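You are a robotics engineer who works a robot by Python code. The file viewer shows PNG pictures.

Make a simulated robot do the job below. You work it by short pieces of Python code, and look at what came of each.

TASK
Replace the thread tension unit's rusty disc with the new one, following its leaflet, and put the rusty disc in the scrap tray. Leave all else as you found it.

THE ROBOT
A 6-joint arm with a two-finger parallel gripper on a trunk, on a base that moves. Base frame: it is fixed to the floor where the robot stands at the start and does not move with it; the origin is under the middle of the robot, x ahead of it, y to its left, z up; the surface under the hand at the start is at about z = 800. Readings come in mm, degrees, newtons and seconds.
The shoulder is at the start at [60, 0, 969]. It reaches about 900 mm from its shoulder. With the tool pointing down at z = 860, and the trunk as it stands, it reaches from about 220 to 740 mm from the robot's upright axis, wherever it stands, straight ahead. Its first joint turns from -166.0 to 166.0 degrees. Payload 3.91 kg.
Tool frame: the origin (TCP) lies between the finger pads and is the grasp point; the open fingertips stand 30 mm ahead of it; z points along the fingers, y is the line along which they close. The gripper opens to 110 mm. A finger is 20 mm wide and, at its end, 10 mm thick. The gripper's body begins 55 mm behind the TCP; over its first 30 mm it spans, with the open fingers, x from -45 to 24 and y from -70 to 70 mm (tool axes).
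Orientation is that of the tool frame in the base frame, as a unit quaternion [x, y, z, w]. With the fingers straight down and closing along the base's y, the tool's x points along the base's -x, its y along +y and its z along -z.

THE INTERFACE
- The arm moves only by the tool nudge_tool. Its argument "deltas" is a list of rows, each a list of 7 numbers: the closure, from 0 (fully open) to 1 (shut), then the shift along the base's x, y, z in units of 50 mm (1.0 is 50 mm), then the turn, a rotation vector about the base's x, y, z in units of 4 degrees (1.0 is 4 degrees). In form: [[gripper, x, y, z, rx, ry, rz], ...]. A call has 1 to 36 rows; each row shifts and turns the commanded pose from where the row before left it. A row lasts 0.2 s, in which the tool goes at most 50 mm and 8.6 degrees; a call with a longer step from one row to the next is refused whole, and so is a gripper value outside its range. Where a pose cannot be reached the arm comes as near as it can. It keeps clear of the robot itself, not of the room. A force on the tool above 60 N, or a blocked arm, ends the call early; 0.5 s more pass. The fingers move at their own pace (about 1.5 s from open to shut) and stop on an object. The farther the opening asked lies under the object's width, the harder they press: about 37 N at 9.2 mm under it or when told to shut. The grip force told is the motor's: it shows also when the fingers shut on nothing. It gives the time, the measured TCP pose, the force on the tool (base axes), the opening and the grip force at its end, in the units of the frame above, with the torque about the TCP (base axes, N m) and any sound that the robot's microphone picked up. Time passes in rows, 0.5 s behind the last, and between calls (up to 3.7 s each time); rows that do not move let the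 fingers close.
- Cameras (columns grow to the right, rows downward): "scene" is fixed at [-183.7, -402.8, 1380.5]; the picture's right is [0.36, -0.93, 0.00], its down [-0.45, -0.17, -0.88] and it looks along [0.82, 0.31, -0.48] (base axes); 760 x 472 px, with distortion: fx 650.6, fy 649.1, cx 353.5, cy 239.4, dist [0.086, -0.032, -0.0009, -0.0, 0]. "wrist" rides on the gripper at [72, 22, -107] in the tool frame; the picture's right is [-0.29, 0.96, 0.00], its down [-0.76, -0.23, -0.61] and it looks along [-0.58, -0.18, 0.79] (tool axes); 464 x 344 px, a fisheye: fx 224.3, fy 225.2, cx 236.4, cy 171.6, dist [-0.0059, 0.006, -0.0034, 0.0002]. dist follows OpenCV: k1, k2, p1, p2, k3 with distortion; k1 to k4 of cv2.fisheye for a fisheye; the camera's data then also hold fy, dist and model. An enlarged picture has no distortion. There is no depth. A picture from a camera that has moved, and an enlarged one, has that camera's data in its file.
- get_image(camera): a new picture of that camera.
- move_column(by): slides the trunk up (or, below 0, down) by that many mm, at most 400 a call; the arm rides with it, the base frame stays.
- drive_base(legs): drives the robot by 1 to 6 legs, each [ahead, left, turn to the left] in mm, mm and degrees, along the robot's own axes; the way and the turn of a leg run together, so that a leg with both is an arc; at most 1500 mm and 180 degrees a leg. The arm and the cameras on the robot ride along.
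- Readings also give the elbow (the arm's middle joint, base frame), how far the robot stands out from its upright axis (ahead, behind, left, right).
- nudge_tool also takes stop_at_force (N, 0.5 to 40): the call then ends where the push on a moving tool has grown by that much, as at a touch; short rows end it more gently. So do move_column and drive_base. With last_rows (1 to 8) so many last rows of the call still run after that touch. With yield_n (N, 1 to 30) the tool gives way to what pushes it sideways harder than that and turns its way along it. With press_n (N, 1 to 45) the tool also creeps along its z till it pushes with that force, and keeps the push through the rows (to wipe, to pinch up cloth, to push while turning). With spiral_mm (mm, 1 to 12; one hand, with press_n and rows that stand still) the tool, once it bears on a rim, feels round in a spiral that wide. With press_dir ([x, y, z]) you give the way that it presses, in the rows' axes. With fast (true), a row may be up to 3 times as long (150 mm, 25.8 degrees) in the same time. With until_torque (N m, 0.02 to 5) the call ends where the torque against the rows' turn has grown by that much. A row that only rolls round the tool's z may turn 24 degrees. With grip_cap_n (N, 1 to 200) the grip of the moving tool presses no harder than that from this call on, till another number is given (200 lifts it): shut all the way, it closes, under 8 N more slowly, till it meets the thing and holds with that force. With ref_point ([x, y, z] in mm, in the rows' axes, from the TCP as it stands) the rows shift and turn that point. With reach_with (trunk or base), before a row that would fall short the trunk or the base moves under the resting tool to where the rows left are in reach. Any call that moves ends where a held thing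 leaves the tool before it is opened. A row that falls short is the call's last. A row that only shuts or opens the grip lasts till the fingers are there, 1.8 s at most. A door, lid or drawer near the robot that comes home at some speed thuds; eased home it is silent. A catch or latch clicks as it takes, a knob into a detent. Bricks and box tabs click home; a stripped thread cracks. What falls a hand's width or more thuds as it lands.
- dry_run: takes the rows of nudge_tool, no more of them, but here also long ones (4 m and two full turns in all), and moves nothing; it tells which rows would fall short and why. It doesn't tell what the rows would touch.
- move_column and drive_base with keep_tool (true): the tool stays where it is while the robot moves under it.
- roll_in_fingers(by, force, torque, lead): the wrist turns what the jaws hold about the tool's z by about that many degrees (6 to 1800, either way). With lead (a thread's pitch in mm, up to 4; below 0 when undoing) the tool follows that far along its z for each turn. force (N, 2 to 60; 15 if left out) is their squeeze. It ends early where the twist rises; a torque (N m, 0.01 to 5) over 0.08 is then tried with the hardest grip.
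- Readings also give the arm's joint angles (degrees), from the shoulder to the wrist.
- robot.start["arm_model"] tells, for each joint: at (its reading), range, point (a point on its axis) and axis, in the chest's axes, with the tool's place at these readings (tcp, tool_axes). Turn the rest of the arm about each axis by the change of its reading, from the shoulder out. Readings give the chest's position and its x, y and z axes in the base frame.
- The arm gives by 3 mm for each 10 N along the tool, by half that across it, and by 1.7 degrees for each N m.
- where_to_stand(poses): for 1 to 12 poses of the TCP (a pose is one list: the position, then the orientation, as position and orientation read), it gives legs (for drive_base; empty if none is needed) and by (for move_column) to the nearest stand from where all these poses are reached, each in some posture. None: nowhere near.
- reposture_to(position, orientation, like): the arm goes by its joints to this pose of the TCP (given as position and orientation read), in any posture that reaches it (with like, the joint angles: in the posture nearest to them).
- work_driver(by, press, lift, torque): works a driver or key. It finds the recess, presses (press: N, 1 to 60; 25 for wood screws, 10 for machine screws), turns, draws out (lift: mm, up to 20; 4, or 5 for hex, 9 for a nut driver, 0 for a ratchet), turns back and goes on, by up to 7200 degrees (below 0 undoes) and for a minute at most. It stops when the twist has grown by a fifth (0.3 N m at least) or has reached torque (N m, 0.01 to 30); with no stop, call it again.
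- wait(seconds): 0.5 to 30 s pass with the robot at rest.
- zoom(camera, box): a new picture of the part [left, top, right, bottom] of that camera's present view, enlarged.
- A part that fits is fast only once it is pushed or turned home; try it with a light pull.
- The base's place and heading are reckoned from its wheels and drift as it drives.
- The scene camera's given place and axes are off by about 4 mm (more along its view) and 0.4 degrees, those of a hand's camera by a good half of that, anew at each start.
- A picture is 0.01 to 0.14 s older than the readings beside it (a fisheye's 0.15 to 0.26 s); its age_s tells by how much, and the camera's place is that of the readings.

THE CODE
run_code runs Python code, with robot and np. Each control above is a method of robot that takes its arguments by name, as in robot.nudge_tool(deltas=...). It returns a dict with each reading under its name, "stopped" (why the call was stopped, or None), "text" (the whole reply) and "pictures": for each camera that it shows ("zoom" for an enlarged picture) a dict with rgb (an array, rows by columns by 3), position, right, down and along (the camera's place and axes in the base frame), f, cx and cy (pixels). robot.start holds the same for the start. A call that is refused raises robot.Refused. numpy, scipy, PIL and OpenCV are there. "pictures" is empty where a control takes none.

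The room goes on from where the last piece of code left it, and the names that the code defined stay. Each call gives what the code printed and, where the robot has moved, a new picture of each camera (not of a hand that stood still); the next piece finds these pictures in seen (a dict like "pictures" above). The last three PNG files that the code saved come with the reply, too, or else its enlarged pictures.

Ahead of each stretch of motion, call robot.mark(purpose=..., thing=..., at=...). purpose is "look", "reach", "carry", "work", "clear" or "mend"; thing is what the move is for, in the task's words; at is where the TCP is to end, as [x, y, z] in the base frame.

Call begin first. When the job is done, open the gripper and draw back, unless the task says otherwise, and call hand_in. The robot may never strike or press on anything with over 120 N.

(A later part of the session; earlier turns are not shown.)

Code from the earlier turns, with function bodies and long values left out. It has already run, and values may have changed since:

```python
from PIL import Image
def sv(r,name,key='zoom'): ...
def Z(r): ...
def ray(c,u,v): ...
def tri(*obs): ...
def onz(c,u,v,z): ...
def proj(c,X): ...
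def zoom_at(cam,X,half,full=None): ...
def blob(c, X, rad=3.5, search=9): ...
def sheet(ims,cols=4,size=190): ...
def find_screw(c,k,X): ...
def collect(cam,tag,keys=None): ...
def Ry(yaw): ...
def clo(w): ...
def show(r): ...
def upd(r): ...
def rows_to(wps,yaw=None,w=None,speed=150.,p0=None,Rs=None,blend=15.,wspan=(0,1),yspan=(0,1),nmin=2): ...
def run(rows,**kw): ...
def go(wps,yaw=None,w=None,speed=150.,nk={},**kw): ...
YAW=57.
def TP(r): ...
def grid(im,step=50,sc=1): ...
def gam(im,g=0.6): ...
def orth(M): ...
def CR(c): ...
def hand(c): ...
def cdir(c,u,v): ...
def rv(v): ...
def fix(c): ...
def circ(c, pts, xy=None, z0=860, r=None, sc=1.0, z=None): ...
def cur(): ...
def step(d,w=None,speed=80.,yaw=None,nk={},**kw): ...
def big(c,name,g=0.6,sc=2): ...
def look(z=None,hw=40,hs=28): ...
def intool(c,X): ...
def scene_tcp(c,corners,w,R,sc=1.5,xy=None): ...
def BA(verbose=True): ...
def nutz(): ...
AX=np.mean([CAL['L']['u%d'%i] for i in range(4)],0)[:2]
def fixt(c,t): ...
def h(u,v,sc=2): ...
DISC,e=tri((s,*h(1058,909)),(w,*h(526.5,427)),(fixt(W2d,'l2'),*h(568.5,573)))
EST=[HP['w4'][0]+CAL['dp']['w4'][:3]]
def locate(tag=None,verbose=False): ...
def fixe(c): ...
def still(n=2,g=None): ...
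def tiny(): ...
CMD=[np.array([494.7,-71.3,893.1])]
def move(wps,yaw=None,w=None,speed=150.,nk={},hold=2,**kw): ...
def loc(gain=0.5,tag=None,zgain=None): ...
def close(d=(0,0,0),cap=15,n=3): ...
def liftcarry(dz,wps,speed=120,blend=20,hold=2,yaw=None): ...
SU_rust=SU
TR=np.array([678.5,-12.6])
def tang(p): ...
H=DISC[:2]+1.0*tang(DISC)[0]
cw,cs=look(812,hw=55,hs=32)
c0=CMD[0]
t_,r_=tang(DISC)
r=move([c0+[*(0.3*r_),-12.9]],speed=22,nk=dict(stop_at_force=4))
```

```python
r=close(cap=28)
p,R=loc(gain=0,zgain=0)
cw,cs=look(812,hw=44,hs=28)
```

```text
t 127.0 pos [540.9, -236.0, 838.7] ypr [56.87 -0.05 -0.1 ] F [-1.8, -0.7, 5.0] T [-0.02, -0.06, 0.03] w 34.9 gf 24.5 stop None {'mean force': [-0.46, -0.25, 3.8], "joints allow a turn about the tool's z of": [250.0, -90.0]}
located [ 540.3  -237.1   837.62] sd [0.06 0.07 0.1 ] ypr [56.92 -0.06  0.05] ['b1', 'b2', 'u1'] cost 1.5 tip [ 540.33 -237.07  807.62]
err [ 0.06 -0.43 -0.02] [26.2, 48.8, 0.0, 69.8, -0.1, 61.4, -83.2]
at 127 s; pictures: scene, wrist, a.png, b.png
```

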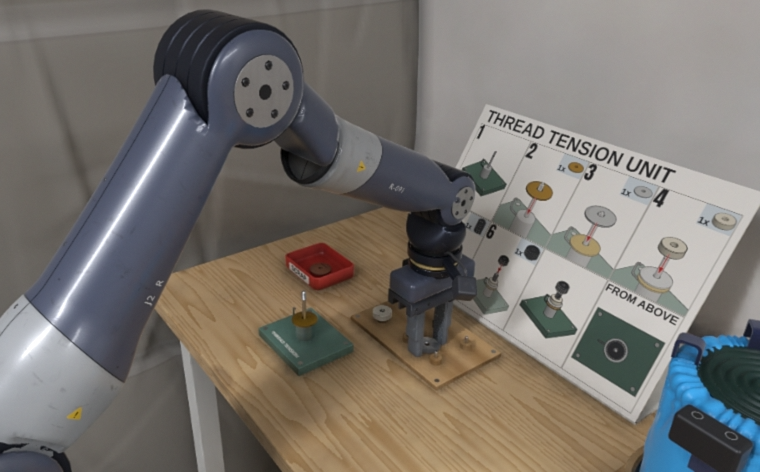

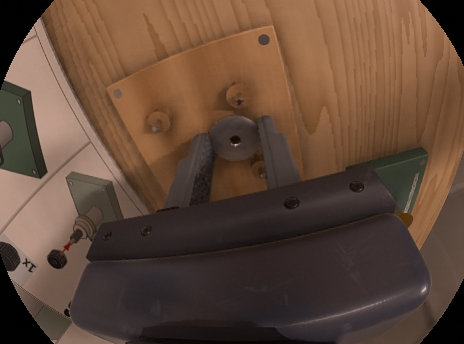

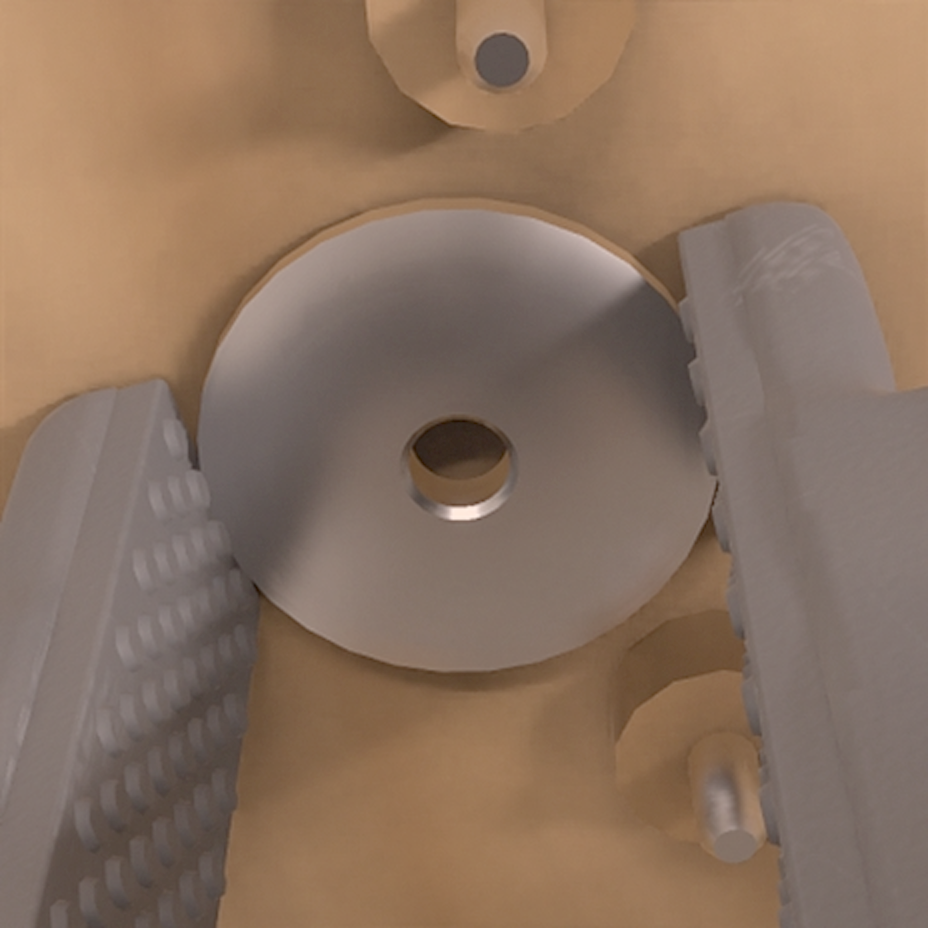

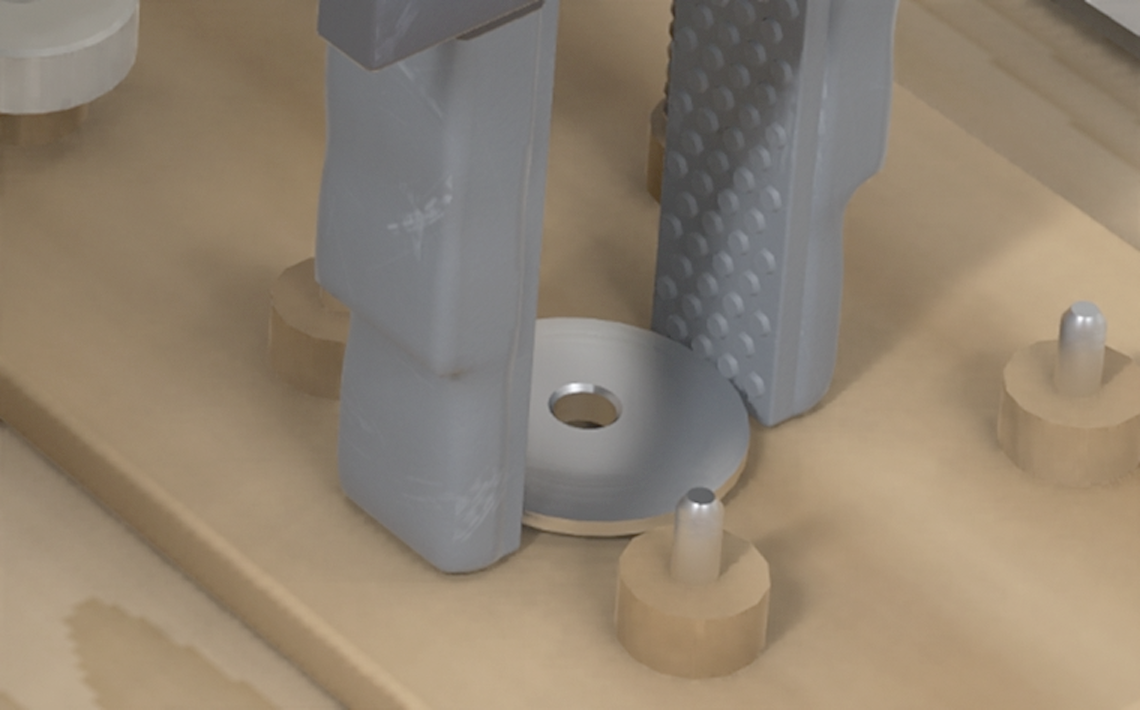

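```python
x,e=tri((fixe(cw),*h(460,467)),(cs,*h(585,406,1.5))); DISC_T=intool(fixe(cw),x); print(x,e,DISC_T)
tU,rU=tang(AX)
T=AX-Ry(YAW).apply(DISC_T)[:2]; H=T-1.6*tU; c0=CMD[0]
robot.mark(purpose='carry',thing='new disc onto the post',at=[T[0],T[1],874.5])
r=move([[c0[0],c0[1],935],[H[0],H[1],952],[H[0],H[1],924]],speed=120,blend=22)
p,R=loc(gain=0,zgain=0.5,tag='wc')
cw,cs=look(892,hw=40,hs=28)
```

```text
[ 540.32 -236.79  812.48] [0.03, 0.03] [-0.23  0.17 25.14]
t 131.1 pos [495.4, -72.7, 923.3] ypr [56.87  0.1  -0.05] F [0.5, -0.6, 0.5] T [0.01, -0.02, 0.0] w 34.9 gf 24.7 stop None {'mean force': [-0.18, -0.07, 0.0], "joints allow a turn about the tool's z of": [230.0, -100.0]}
located [494.6  -73.27 922.97] sd [0.1  0.11 0.18] ypr [56.98  0.07  0.02] ['b0', 'b3', 'u1', 'u2'] cost 1.6 tip [494.56 -73.26 892.97]
err [ 0.97  0.41 -1.03] [9.6, 29.1, 0.0, 86.6, 0.0, 64.4, -66.6]
at 131 s; pictures: scene, wrist, a.png, b.png
```

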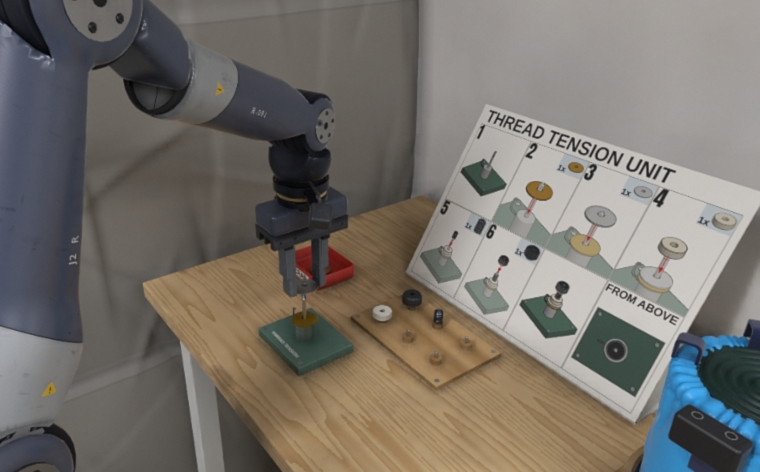

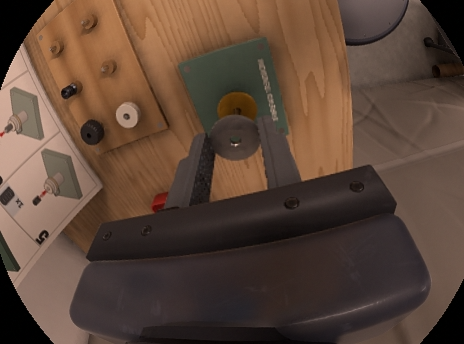

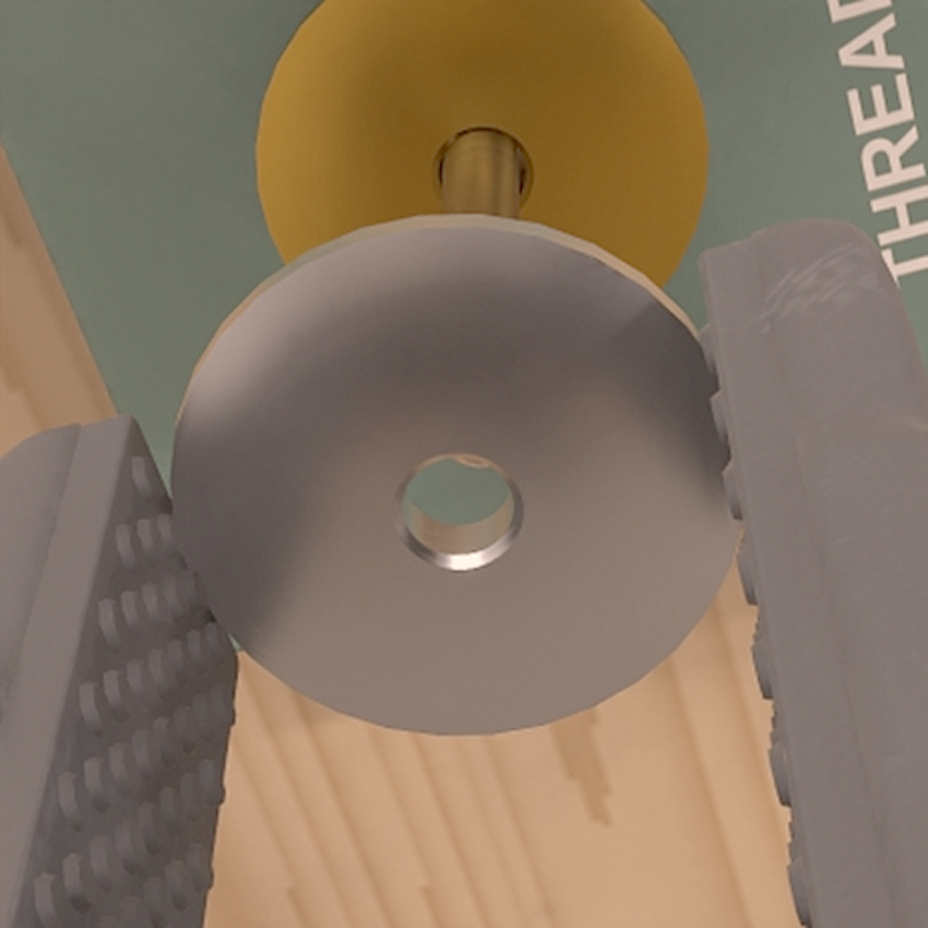

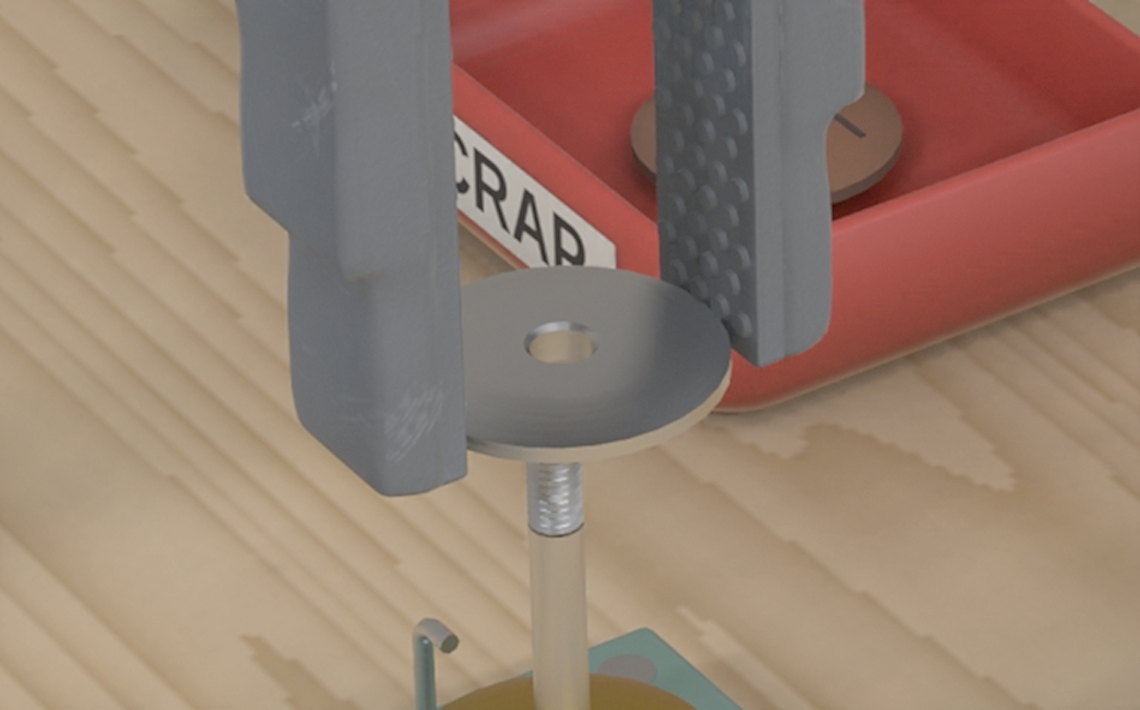

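```python
def tipxy(): return (EST[0]+EST[1]@[0,0,30])[:2]
d=T-tipxy()-0.3*rU; c0=CMD[0]; print(d)
r=move([c0+[*d,-2.5],c0+[*d,-6]],speed=12,blend=1,nk=dict(stop_at_force=3))
if r['stopped']: upd(robot.wait(seconds=0.5))
p,R=loc(gain=0,zgain=1 if r['stopped'] else 0.5); print('off',tipxy()-T)
cw,cs=look(888,hw=40,hs=28)
```

```text
[-1.01  1.22]
t 132.7 pos [493.1, -71.3, 917.6] ypr [56.87 -0.05 -0.1 ] F [1.2, 0.8, 0.6] T [0.0, -0.02, 0.02] w 34.9 gf 25.0 stop None {'mean force': [0.35, -0.06, 0.42], "joints allow a turn about the tool's z of": [230.0, -100.0]}
located [492.39 -71.45 917.57] sd [0.09 0.1  0.18] ypr [56.97  0.06 -0.02] ['b0', 'b3', 'u1', 'u2'] cost 2.2 tip [492.36 -71.46 887.57]
err [-0.22  0.99  0.09] [9.4, 29.2, 0.0, 87.6, 0.0, 63.3, -66.4]
off [-1.49  0.64]
at 133 s; pictures: scene, wrist, a.png, b.png
```

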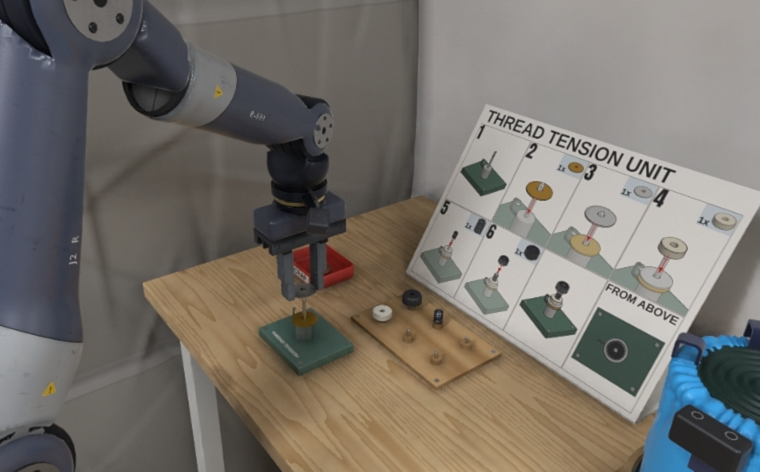

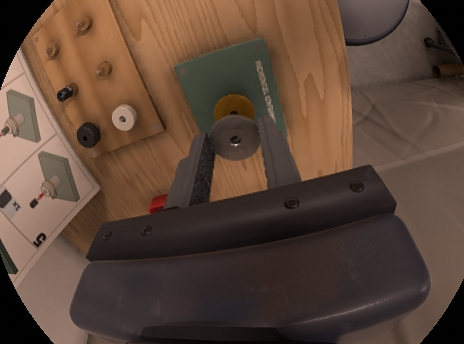

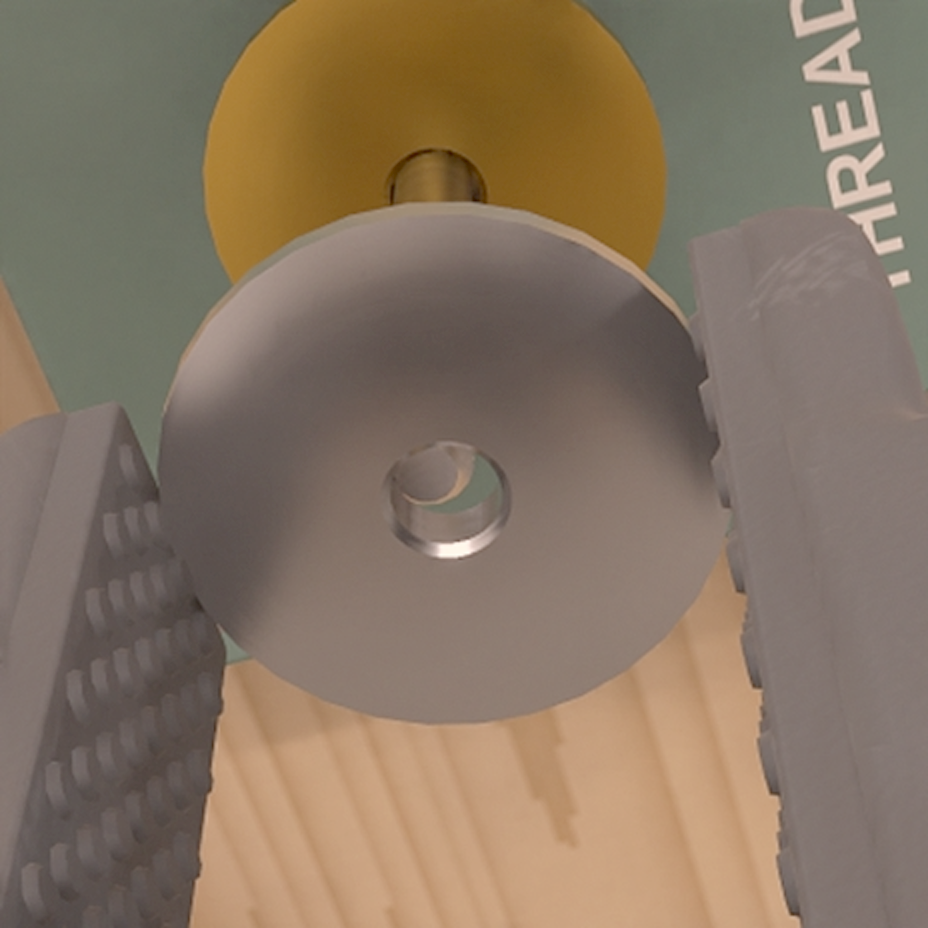

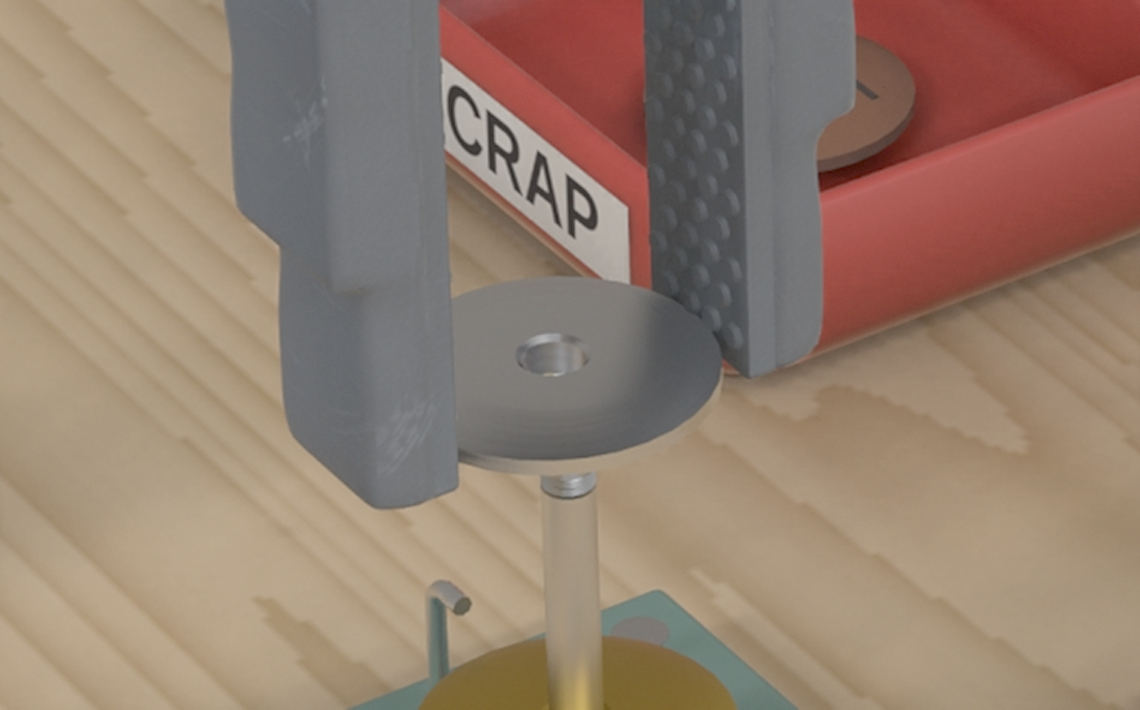

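```python
d=0.8*rU; c0=CMD[0]
rows=[[1.0,float(d[0]/50),float(d[1]/50),-0.4/50,0,0,0]]+rows_to([c0+[*d,0]-[0,0,c0[2]-874.2]],None,None,28,p0=c0+[*d,-0.4])+still(2)
r=run(rows,stop_at_force=5); CMD[0]=np.array([*(c0[:2]+d),874.2])
if r['stopped']: upd(robot.wait(seconds=0.5))
p,R=loc(gain=0,zgain=1 if r['stopped'] else 0.5); print('off',tipxy()-T)
cw,cs=look(p[2]-27,hw=44,hs=28)
```

```text
t 135.9 pos [493.5, -72.9, 875.7] ypr [56.87  0.   -0.  ] F [-0.1, 1.3, 2.7] T [0.02, -0.02, 0.01] w 34.9 gf 25.4 stop None {'mean force': [0.27, 1.28, 3.31], "joints allow a turn about the tool's z of": [230.0, -100.0]}
located [494.14 -72.33 874.73] sd [0.08 0.07 0.16] ypr [56.98  0.    0.01] ['b0', 'b3', 'u1', 'u2'] cost 4.3 tip [494.14 -72.33 844.73]
err [0.77 0.26 0.53] [9.5, 33.3, 0.0, 89.8, 0.0, 56.8, -66.5]
off [ 0.29 -0.23]
at 136 s; pictures: scene, wrist, a.png, b.png
```

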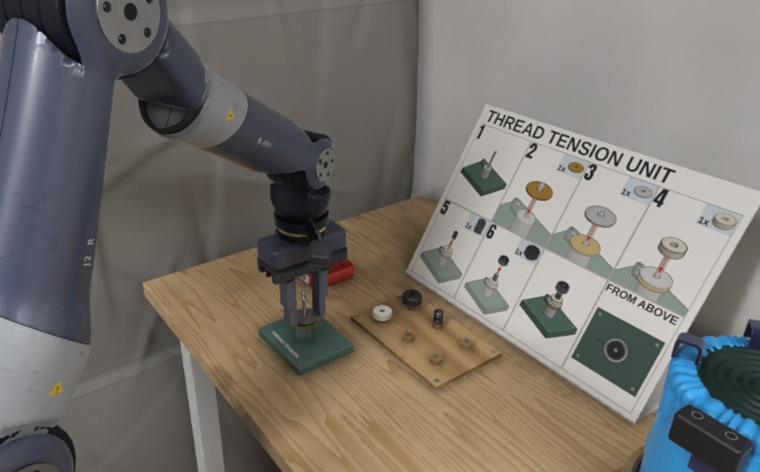

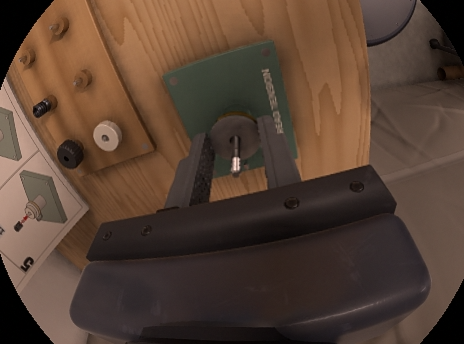

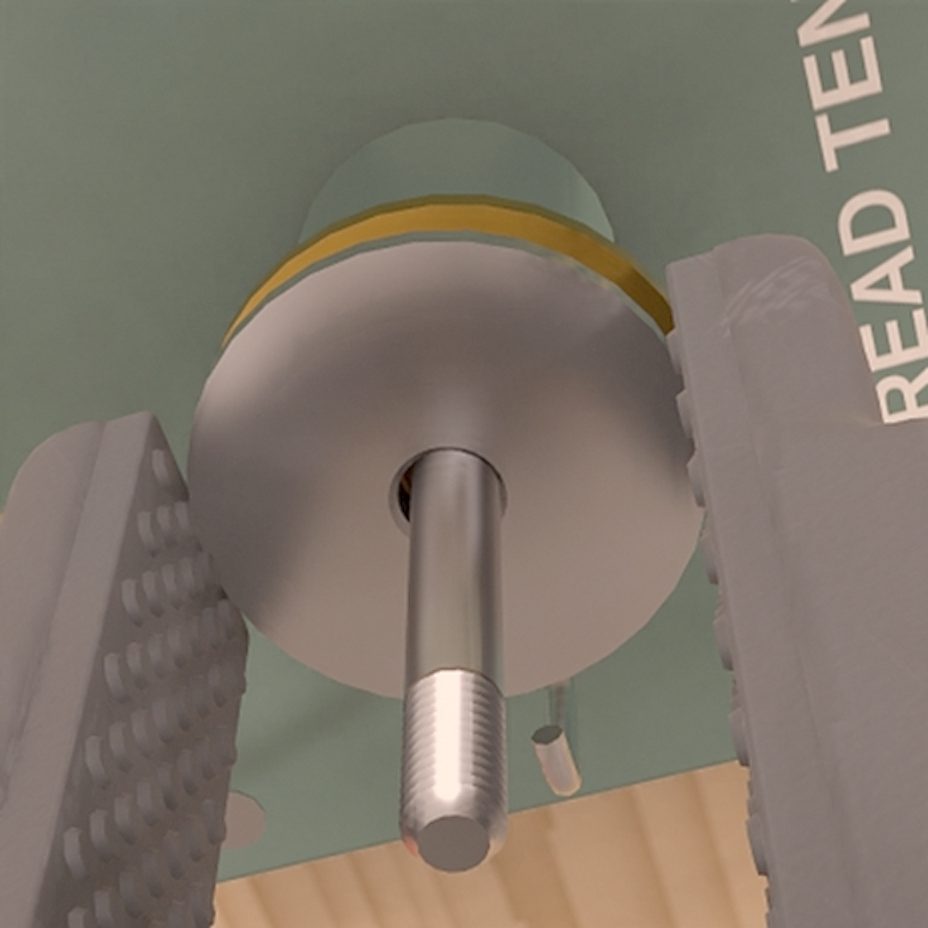

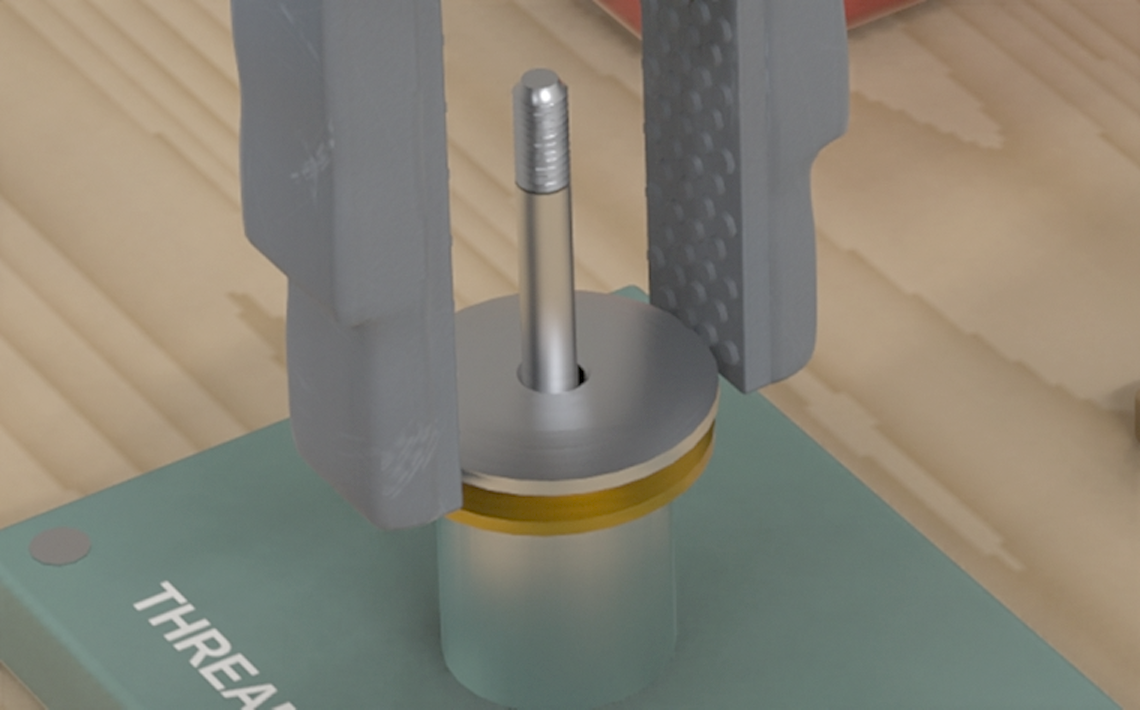

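```python
CMD[0][:2]+=[0.5,0.2]; c0=CMD[0]
robot.mark(purpose='clear',thing='new disc on the post',at=[c0[0],c0[1],930])
run(still(1,clo(46)))
W=np.array([577.55,-158.1])
robot.mark(purpose='reach',thing='white washer',at=[W[0],W[1],846.8])
r=move([[c0[0],c0[1],950],[W[0],W[1],925],[W[0],W[1],847.3]],w=38,wspan=(0.5,1),speed=140,blend=22)
p,R=loc(gain=0,zgain=0.5); print('off',tipxy()-W)
cw,cs=look(824,hw=40,hs=28)
SU=Z(robot.zoom(camera='scene',box=[283,289,327,333])); Image.fromarray(gam(np.hstack([SU_rust['rgb'][:,130:630],SU['rgb'][:,130:630]]))).save('c.png')
```

```text
t 136.7 pos [493.8, -72.8, 873.5] ypr [56.87  0.1  -0.05] F [-0.3, 0.3, -0.5] T [-0.03, -0.01, 0.03] w 45.9 gf 0.1 stop None {'mean force': [0.09, 0.61, 0.85], "joints allow a turn about the tool's z of": [230.0, -100.0]}
t 139.9 pos [578.4, -158.8, 847.2] ypr [56.97  0.31  0.09] F [0.2, 0.2, -0.4] T [-0.02, -0.01, 0.04] w 37.8 gf 0.3 stop None {'mean force': [-0.05, 0.41, 0.19], "joints allow a turn about the tool's z of": [240.0, -90.0]}
located [ 578.34 -158.24  847.81] sd [0.1  0.19 0.28] ypr [56.98  0.18  0.01] ['u1', 'u2'] cost 0.4 tip [ 578.25 -158.24  817.81]
err [ 0.7  -0.14  0.51] [17.0, 48.8, 0.0, 67.8, 0.0, 63.5, -74.0]
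off [ 0.7  -0.14]
at 140 s; pictures: scene, wrist, a.png, b.png, c.png
```

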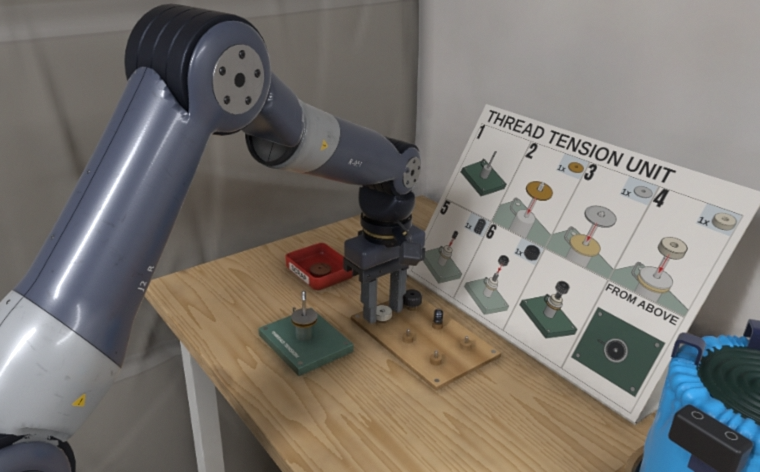

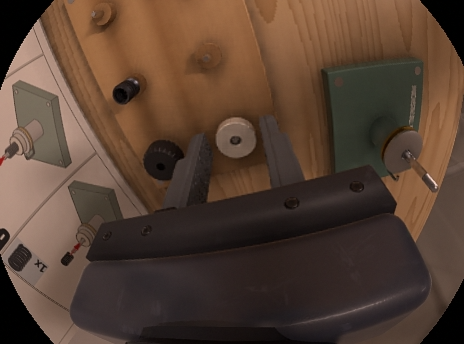

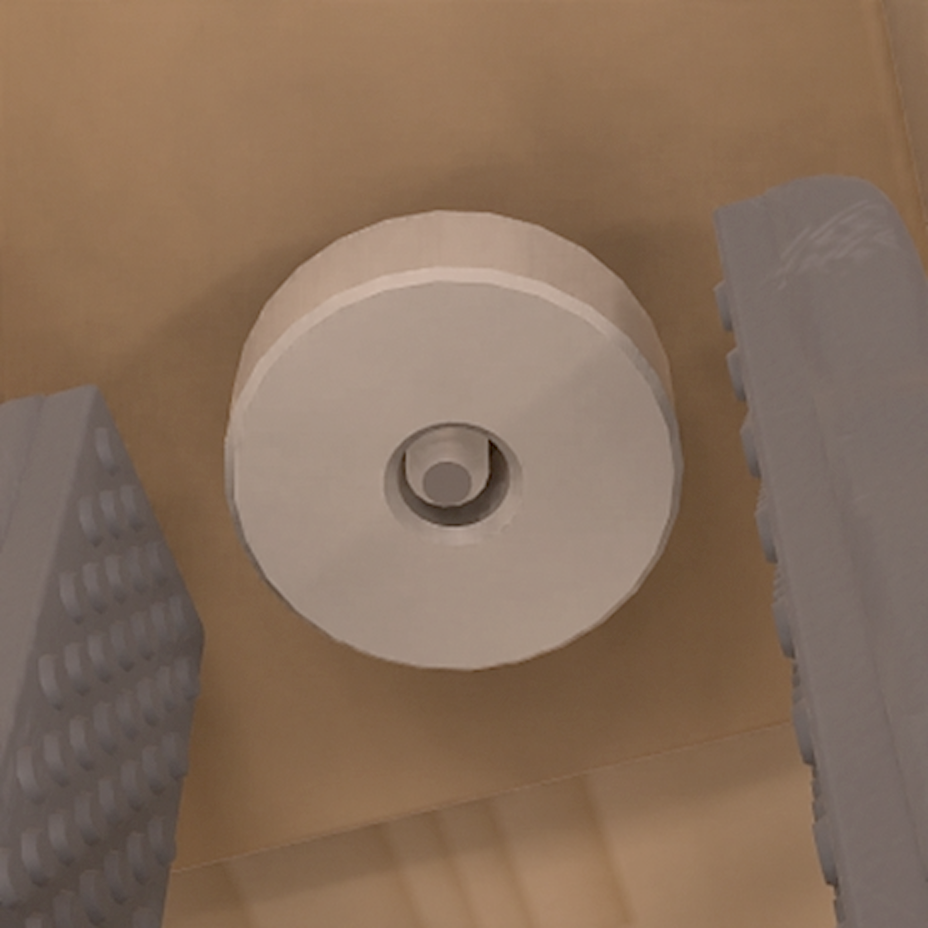

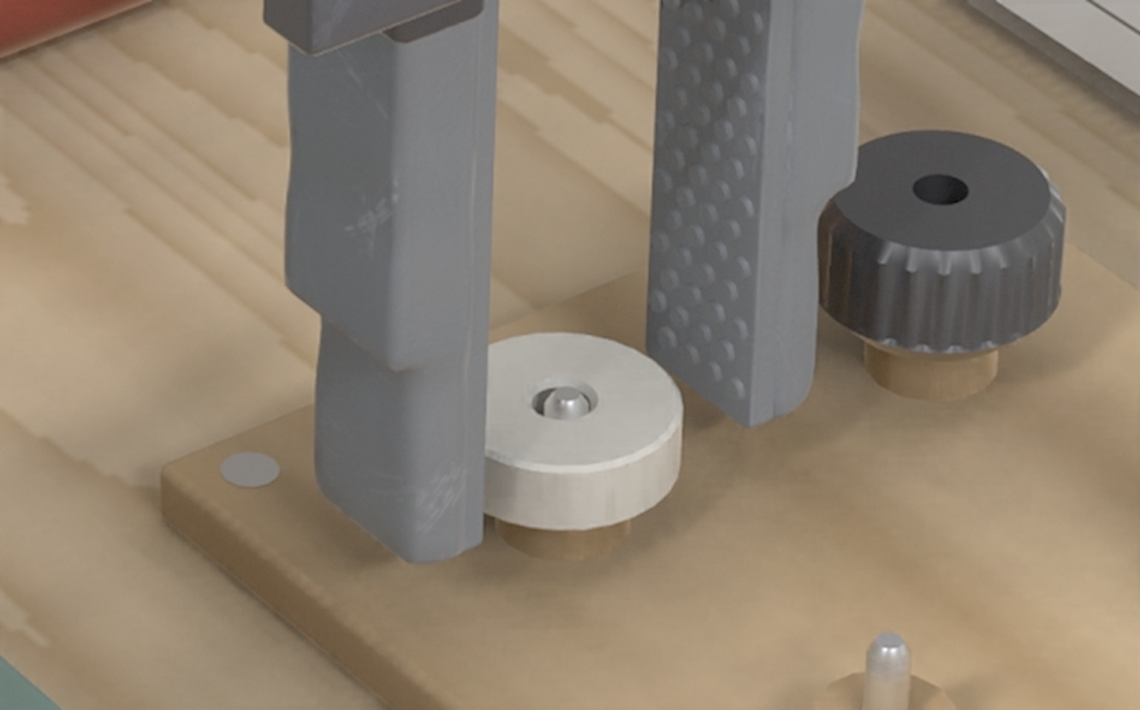

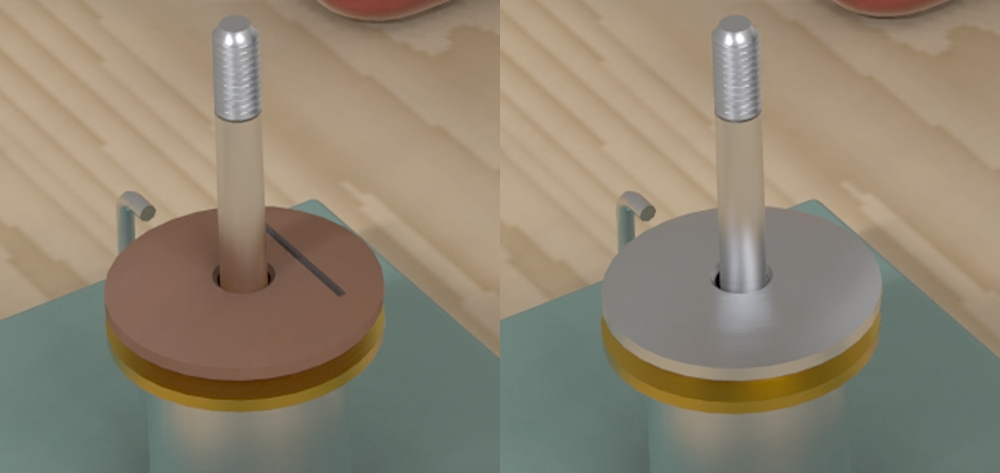

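```python
r=close(cap=20)
c0=CMD[0]; H=AX-[0.3,0.4]
robot.mark(purpose='carry',thing='white washer onto the post',at=[AX[0],AX[1],881.5])
r=move([[c0[0],c0[1],938],[H[0],H[1],952],[H[0],H[1],925]],speed=110,blend=22)
p,R=loc(gain=0,zgain=0.5,tag='wd'); print('off',tipxy()-AX)
cw,cs=look(897,hw=36,hs=28)
```

```text
t 141.5 pos [578.0, -158.3, 847.6] ypr [56.97  0.36 -0.06] F [0.5, -1.4, 2.2] T [0.0, -0.02, 0.01] w 25.8 gf 17.6 stop None {'mean force': [0.17, -0.6, 1.17], "joints allow a turn about the tool's z of": [240.0, -90.0]}
t 145.4 pos [493.1, -71.8, 925.0] ypr [56.97  0.41  0.04] F [-0.9, 0.4, -0.4] T [0.0, -0.01, -0.01] w 25.8 gf 17.8 stop None {'mean force': [-0.27, 0.12, -0.21], "joints allow a turn about the tool's z of": [230.0, -100.0]}
located [492.31 -71.96 924.85] sd [0.09 0.1  0.13] ypr [56.99  0.32  0.07] ['b0', 'b3', 'u0', 'u1', 'u2'] cost 2.0 tip [492.14 -71.92 894.85]
err [-1.4   0.29 -0.15] [9.4, 28.7, 0.0, 86.7, -0.1, 64.8, -66.4]
off [-1.7  -0.11]
at 145 s; pictures: scene, wrist, a.png, b.png
```

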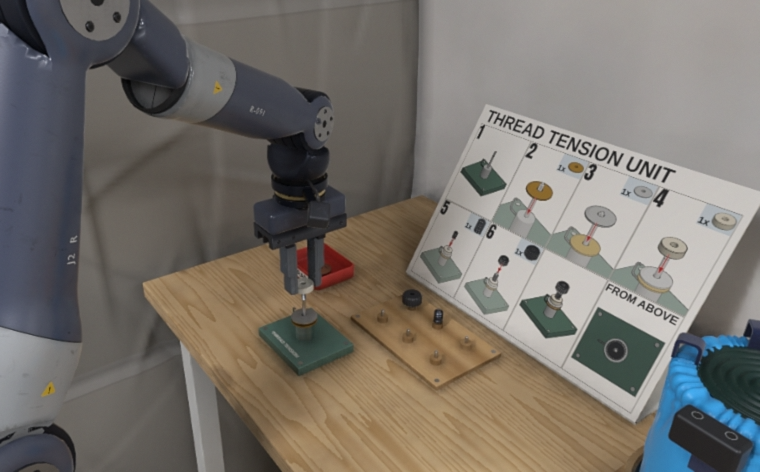

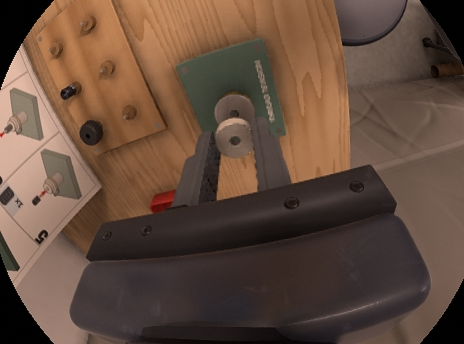

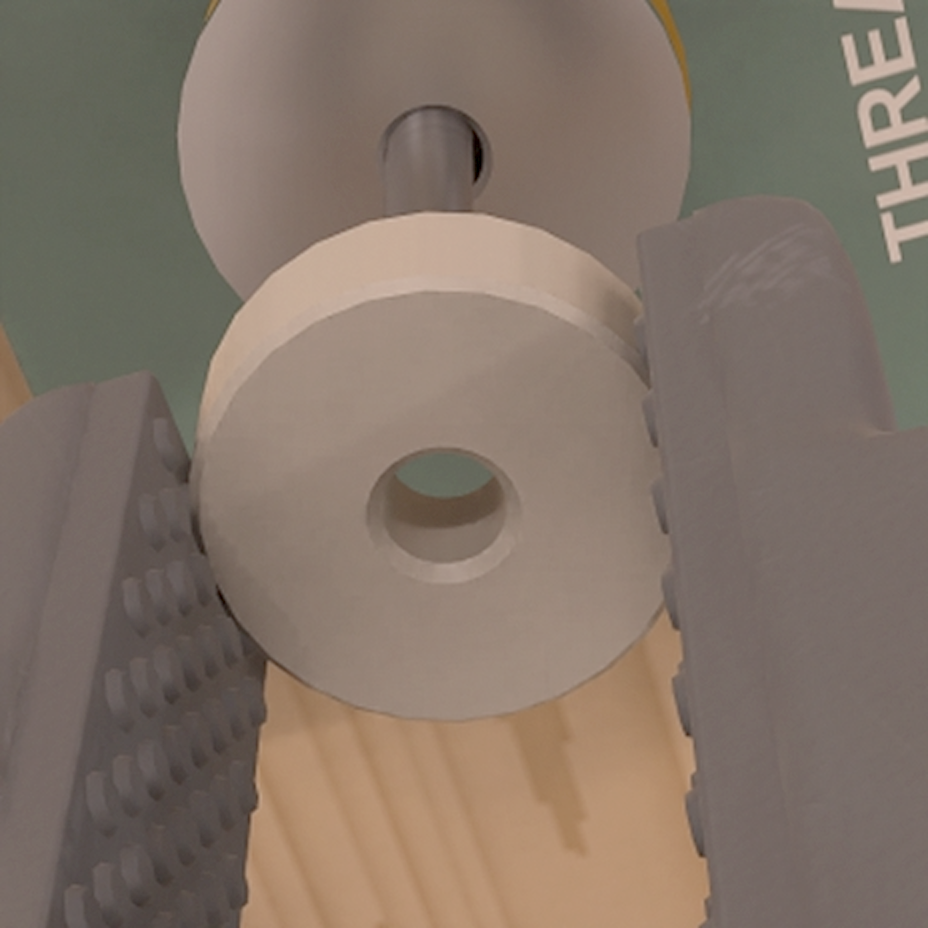

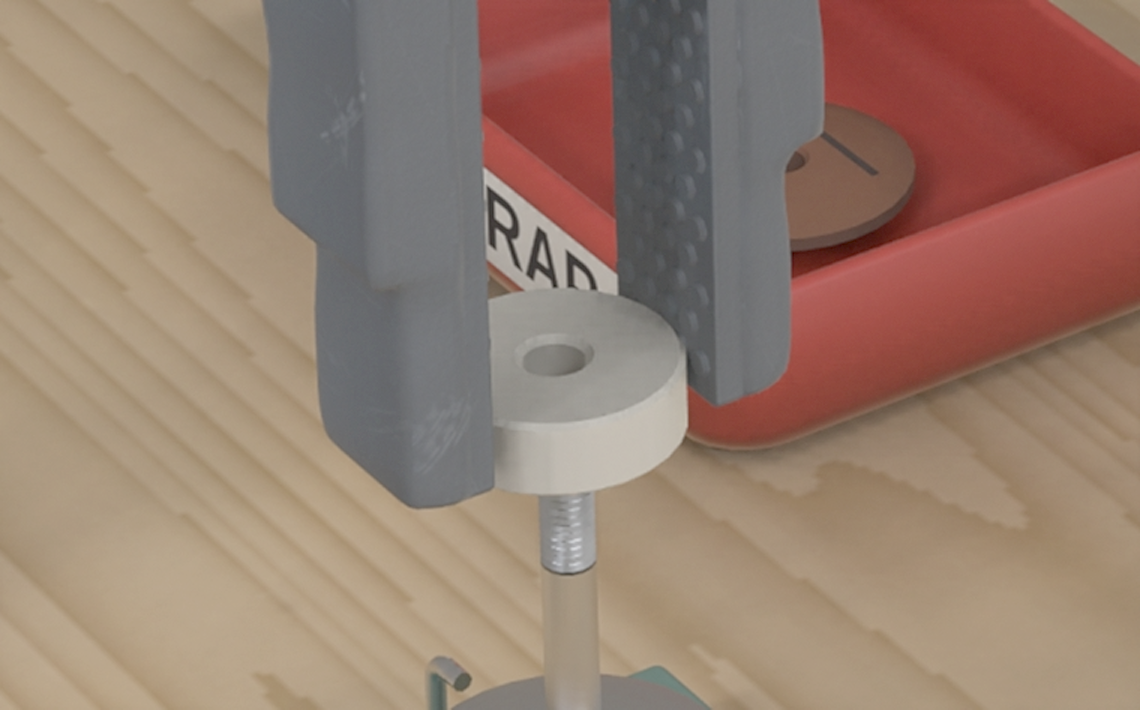

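```python
x,e=tri((fixe(cw),*h(444,515)),(cs,*h(554,355,1.5))); WASH_T=intool(fixe(cw),x); print(x,e,WASH_T)
T=AX-Ry(YAW).apply(WASH_T)[:2]; o=T-tipxy(); print('need r,t',o@rU,o@tU)
def insert(d,zend,f=5,speed=28):
    c0=CMD[0]
    rows=[[1.0,float(d[0]/50),float(d[1]/50),-0.8/50,0,0,0]]+rows_to([[*(c0[:2]+d),zend]],None,None,speed,p0=c0+[*d,-0.8])+still(2)
    r=run(rows,stop_at_force=f); CMD[0]=np.array([*(c0[:2]+d),zend])
    if r['stopped']: upd(robot.wait(seconds=0.5))
    p,R=loc(gain=0,zgain=1 if r['stopped'] else 0.5); print('off',tipxy()-T); return p
p=insert(0.55*(o@rU)*rU+0.7*max(o@tU,0)*tU,858.5+WASH_T[2]-0.1)
cw,cs=look(p[2]-25,hw=40,hs=28)
```

```text
[491.74 -72.04 902.42] [0.01, 0.01] [ 0.34  0.31 22.43]
need r,t 2.070333399571558 0.5737257948084049
t 148.9 pos [495.1, -72.1, 882.8] ypr [56.97  0.41  0.04] F [-1.1, -0.8, 1.3] T [-0.03, 0.03, -0.01] w 25.8 gf 17.9 stop stopped in row 15: the force on the tool changed by as much as was asked; the commanded pose now lies on the row's line, as far along as the tool got {'mean force': [-1.37, 0.43, 5.55], "joints allow a turn about the tool's z of": [230.0, -100.0], 'stopped in row 15': "the force on the tool changed by as much as was asked; the commanded pose now lies on the row's line, as far along as the tool got"}
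t 149.4 pos [495.1, -72.1, 882.8] ypr [56.97  0.51 -0.02] F [-2.3, -0.5, 2.3] T [-0.03, 0.06, -0.04] w 25.8 gf 17.9 stop None {'mean force': [-2.02, -0.23, 1.3]}
located [494.51 -72.14 882.02] sd [0.07 0.07 0.11] ypr [56.96  0.38  0.01] ['b0', 'b3', 'u0', 'u1', 'u2'] cost 2.0 tip [494.31 -72.13 852.02]
err [-0.42 -0.14  1.18] [9.4, 32.8, 0.0, 89.1, -0.1, 58.4, -66.4]
off [ 0.03 -0.44]
at 149 s; pictures: scene, wrist, a.png, b.png
```

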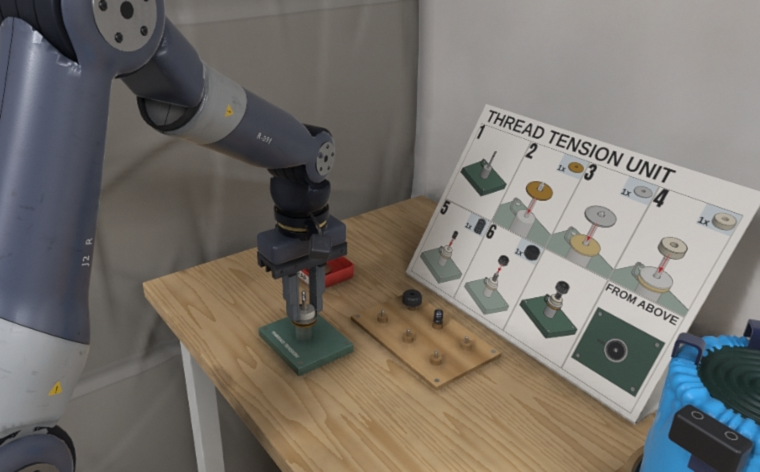

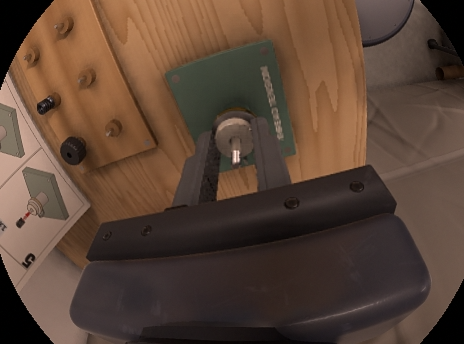

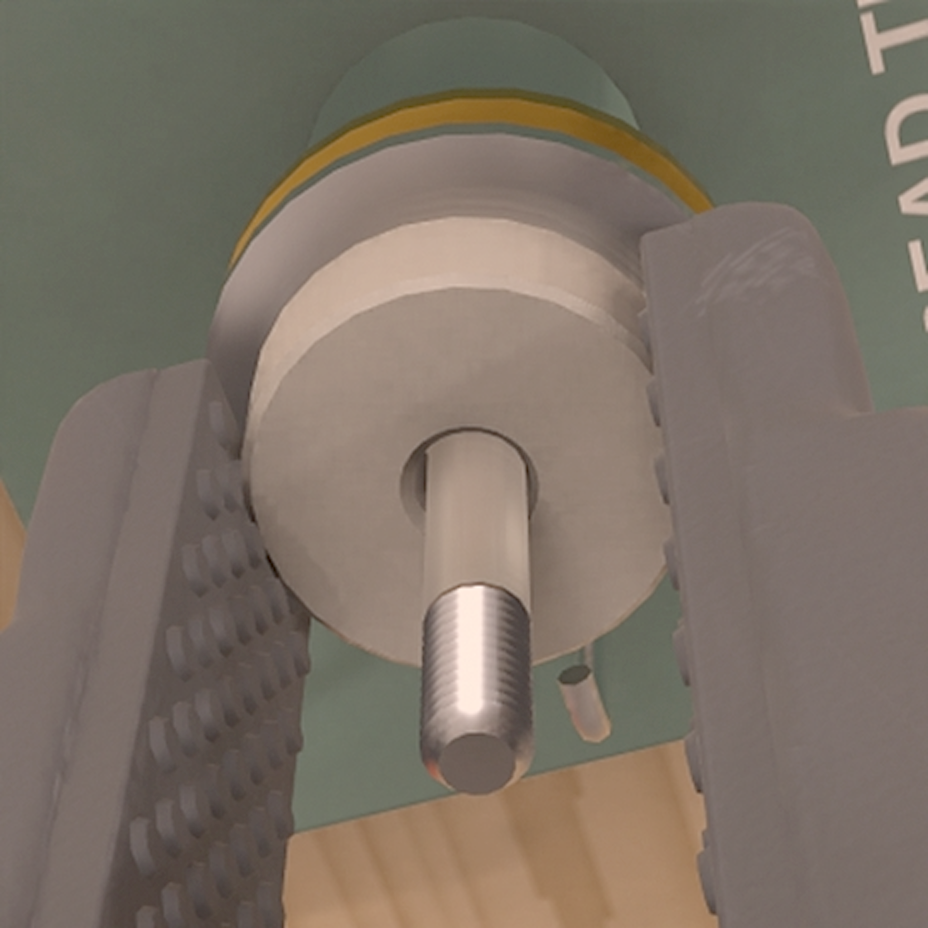

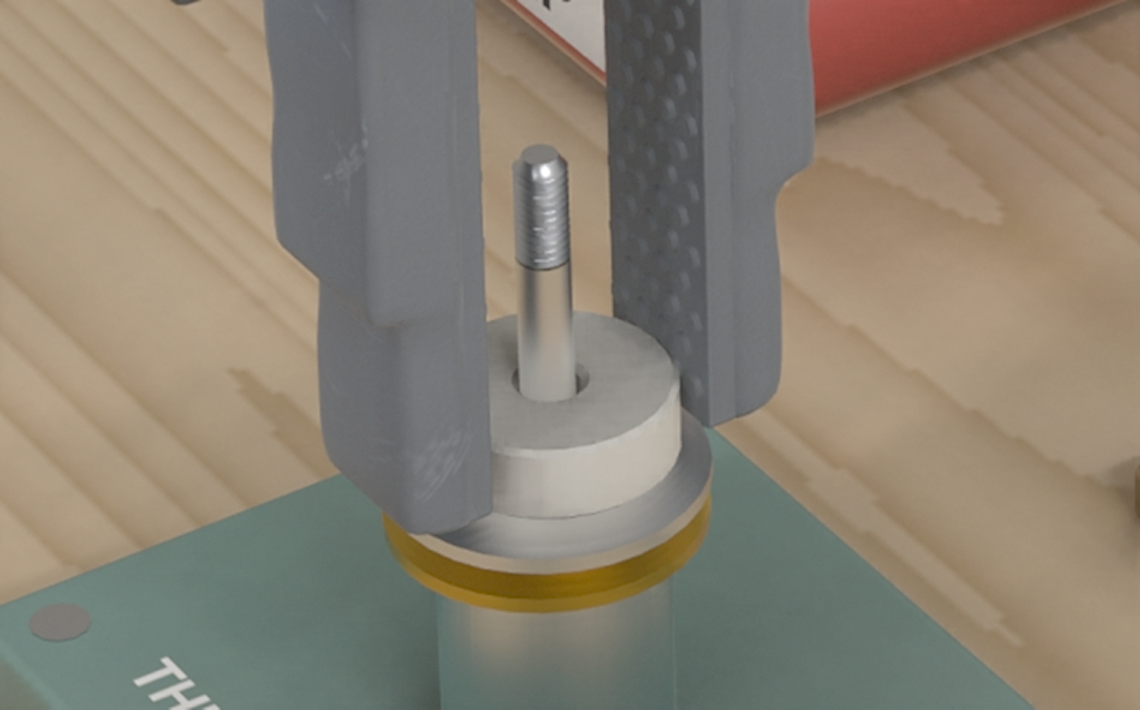

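```python
c0=CMD[0]
robot.mark(purpose='clear',thing='white washer on the post',at=[c0[0],c0[1],930])
run(still(1,clo(38)))
W=np.array([592.2,-237.9]); Hc=W+[0.0,0.4]
robot.mark(purpose='reach',thing='spring',at=[W[0],W[1],850.5])
r=move([[c0[0],c0[1],950],[Hc[0],Hc[1],915],[Hc[0],Hc[1],851]],w=26,wspan=(0.45,1),speed=150,blend=22)
p,R=loc(gain=0,zgain=0.5); print('off',tipxy()-W)
cw,cs=look(826,hw=36,hs=28)
SU=Z(robot.zoom(camera='scene',box=[283,289,327,333])); big(SU,'c.png',sc=1)
```

```text
t 149.9 pos [495.5, -71.5, 882.1] ypr [56.97  0.51 -0.02] F [-0.2, 0.0, -0.4] T [0.01, 0.01, -0.02] w 38.0 gf 0.0 stop None {'mean force': [-1.03, -0.26, 0.5], "joints allow a turn about the tool's z of": [230.0, -100.0]}
t 153.6 pos [592.0, -237.8, 851.9] ypr [56.97  0.16  0.05] F [0.2, 0.5, 0.5] T [0.01, 0.02, 0.0] w 25.1 gf 0.1 stop None {'mean force': [0.16, 0.14, 0.01], "joints allow a turn about the tool's z of": [250.0, -90.0]}
located [ 592.27 -237.96  851.28] sd [0.07 0.1  0.13] ypr [56.95  0.2   0.1 ] ['b2', 'u1', 'u2'] cost 2.0 tip [ 592.16 -237.91  821.28]
err [-0.04 -0.41  0.28] [24.1, 54.6, 0.0, 56.2, 0.0, 69.4, -81.1]
off [-0.04 -0.01]
at 154 s; pictures: scene, wrist, a.png, b.png, c.png
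```

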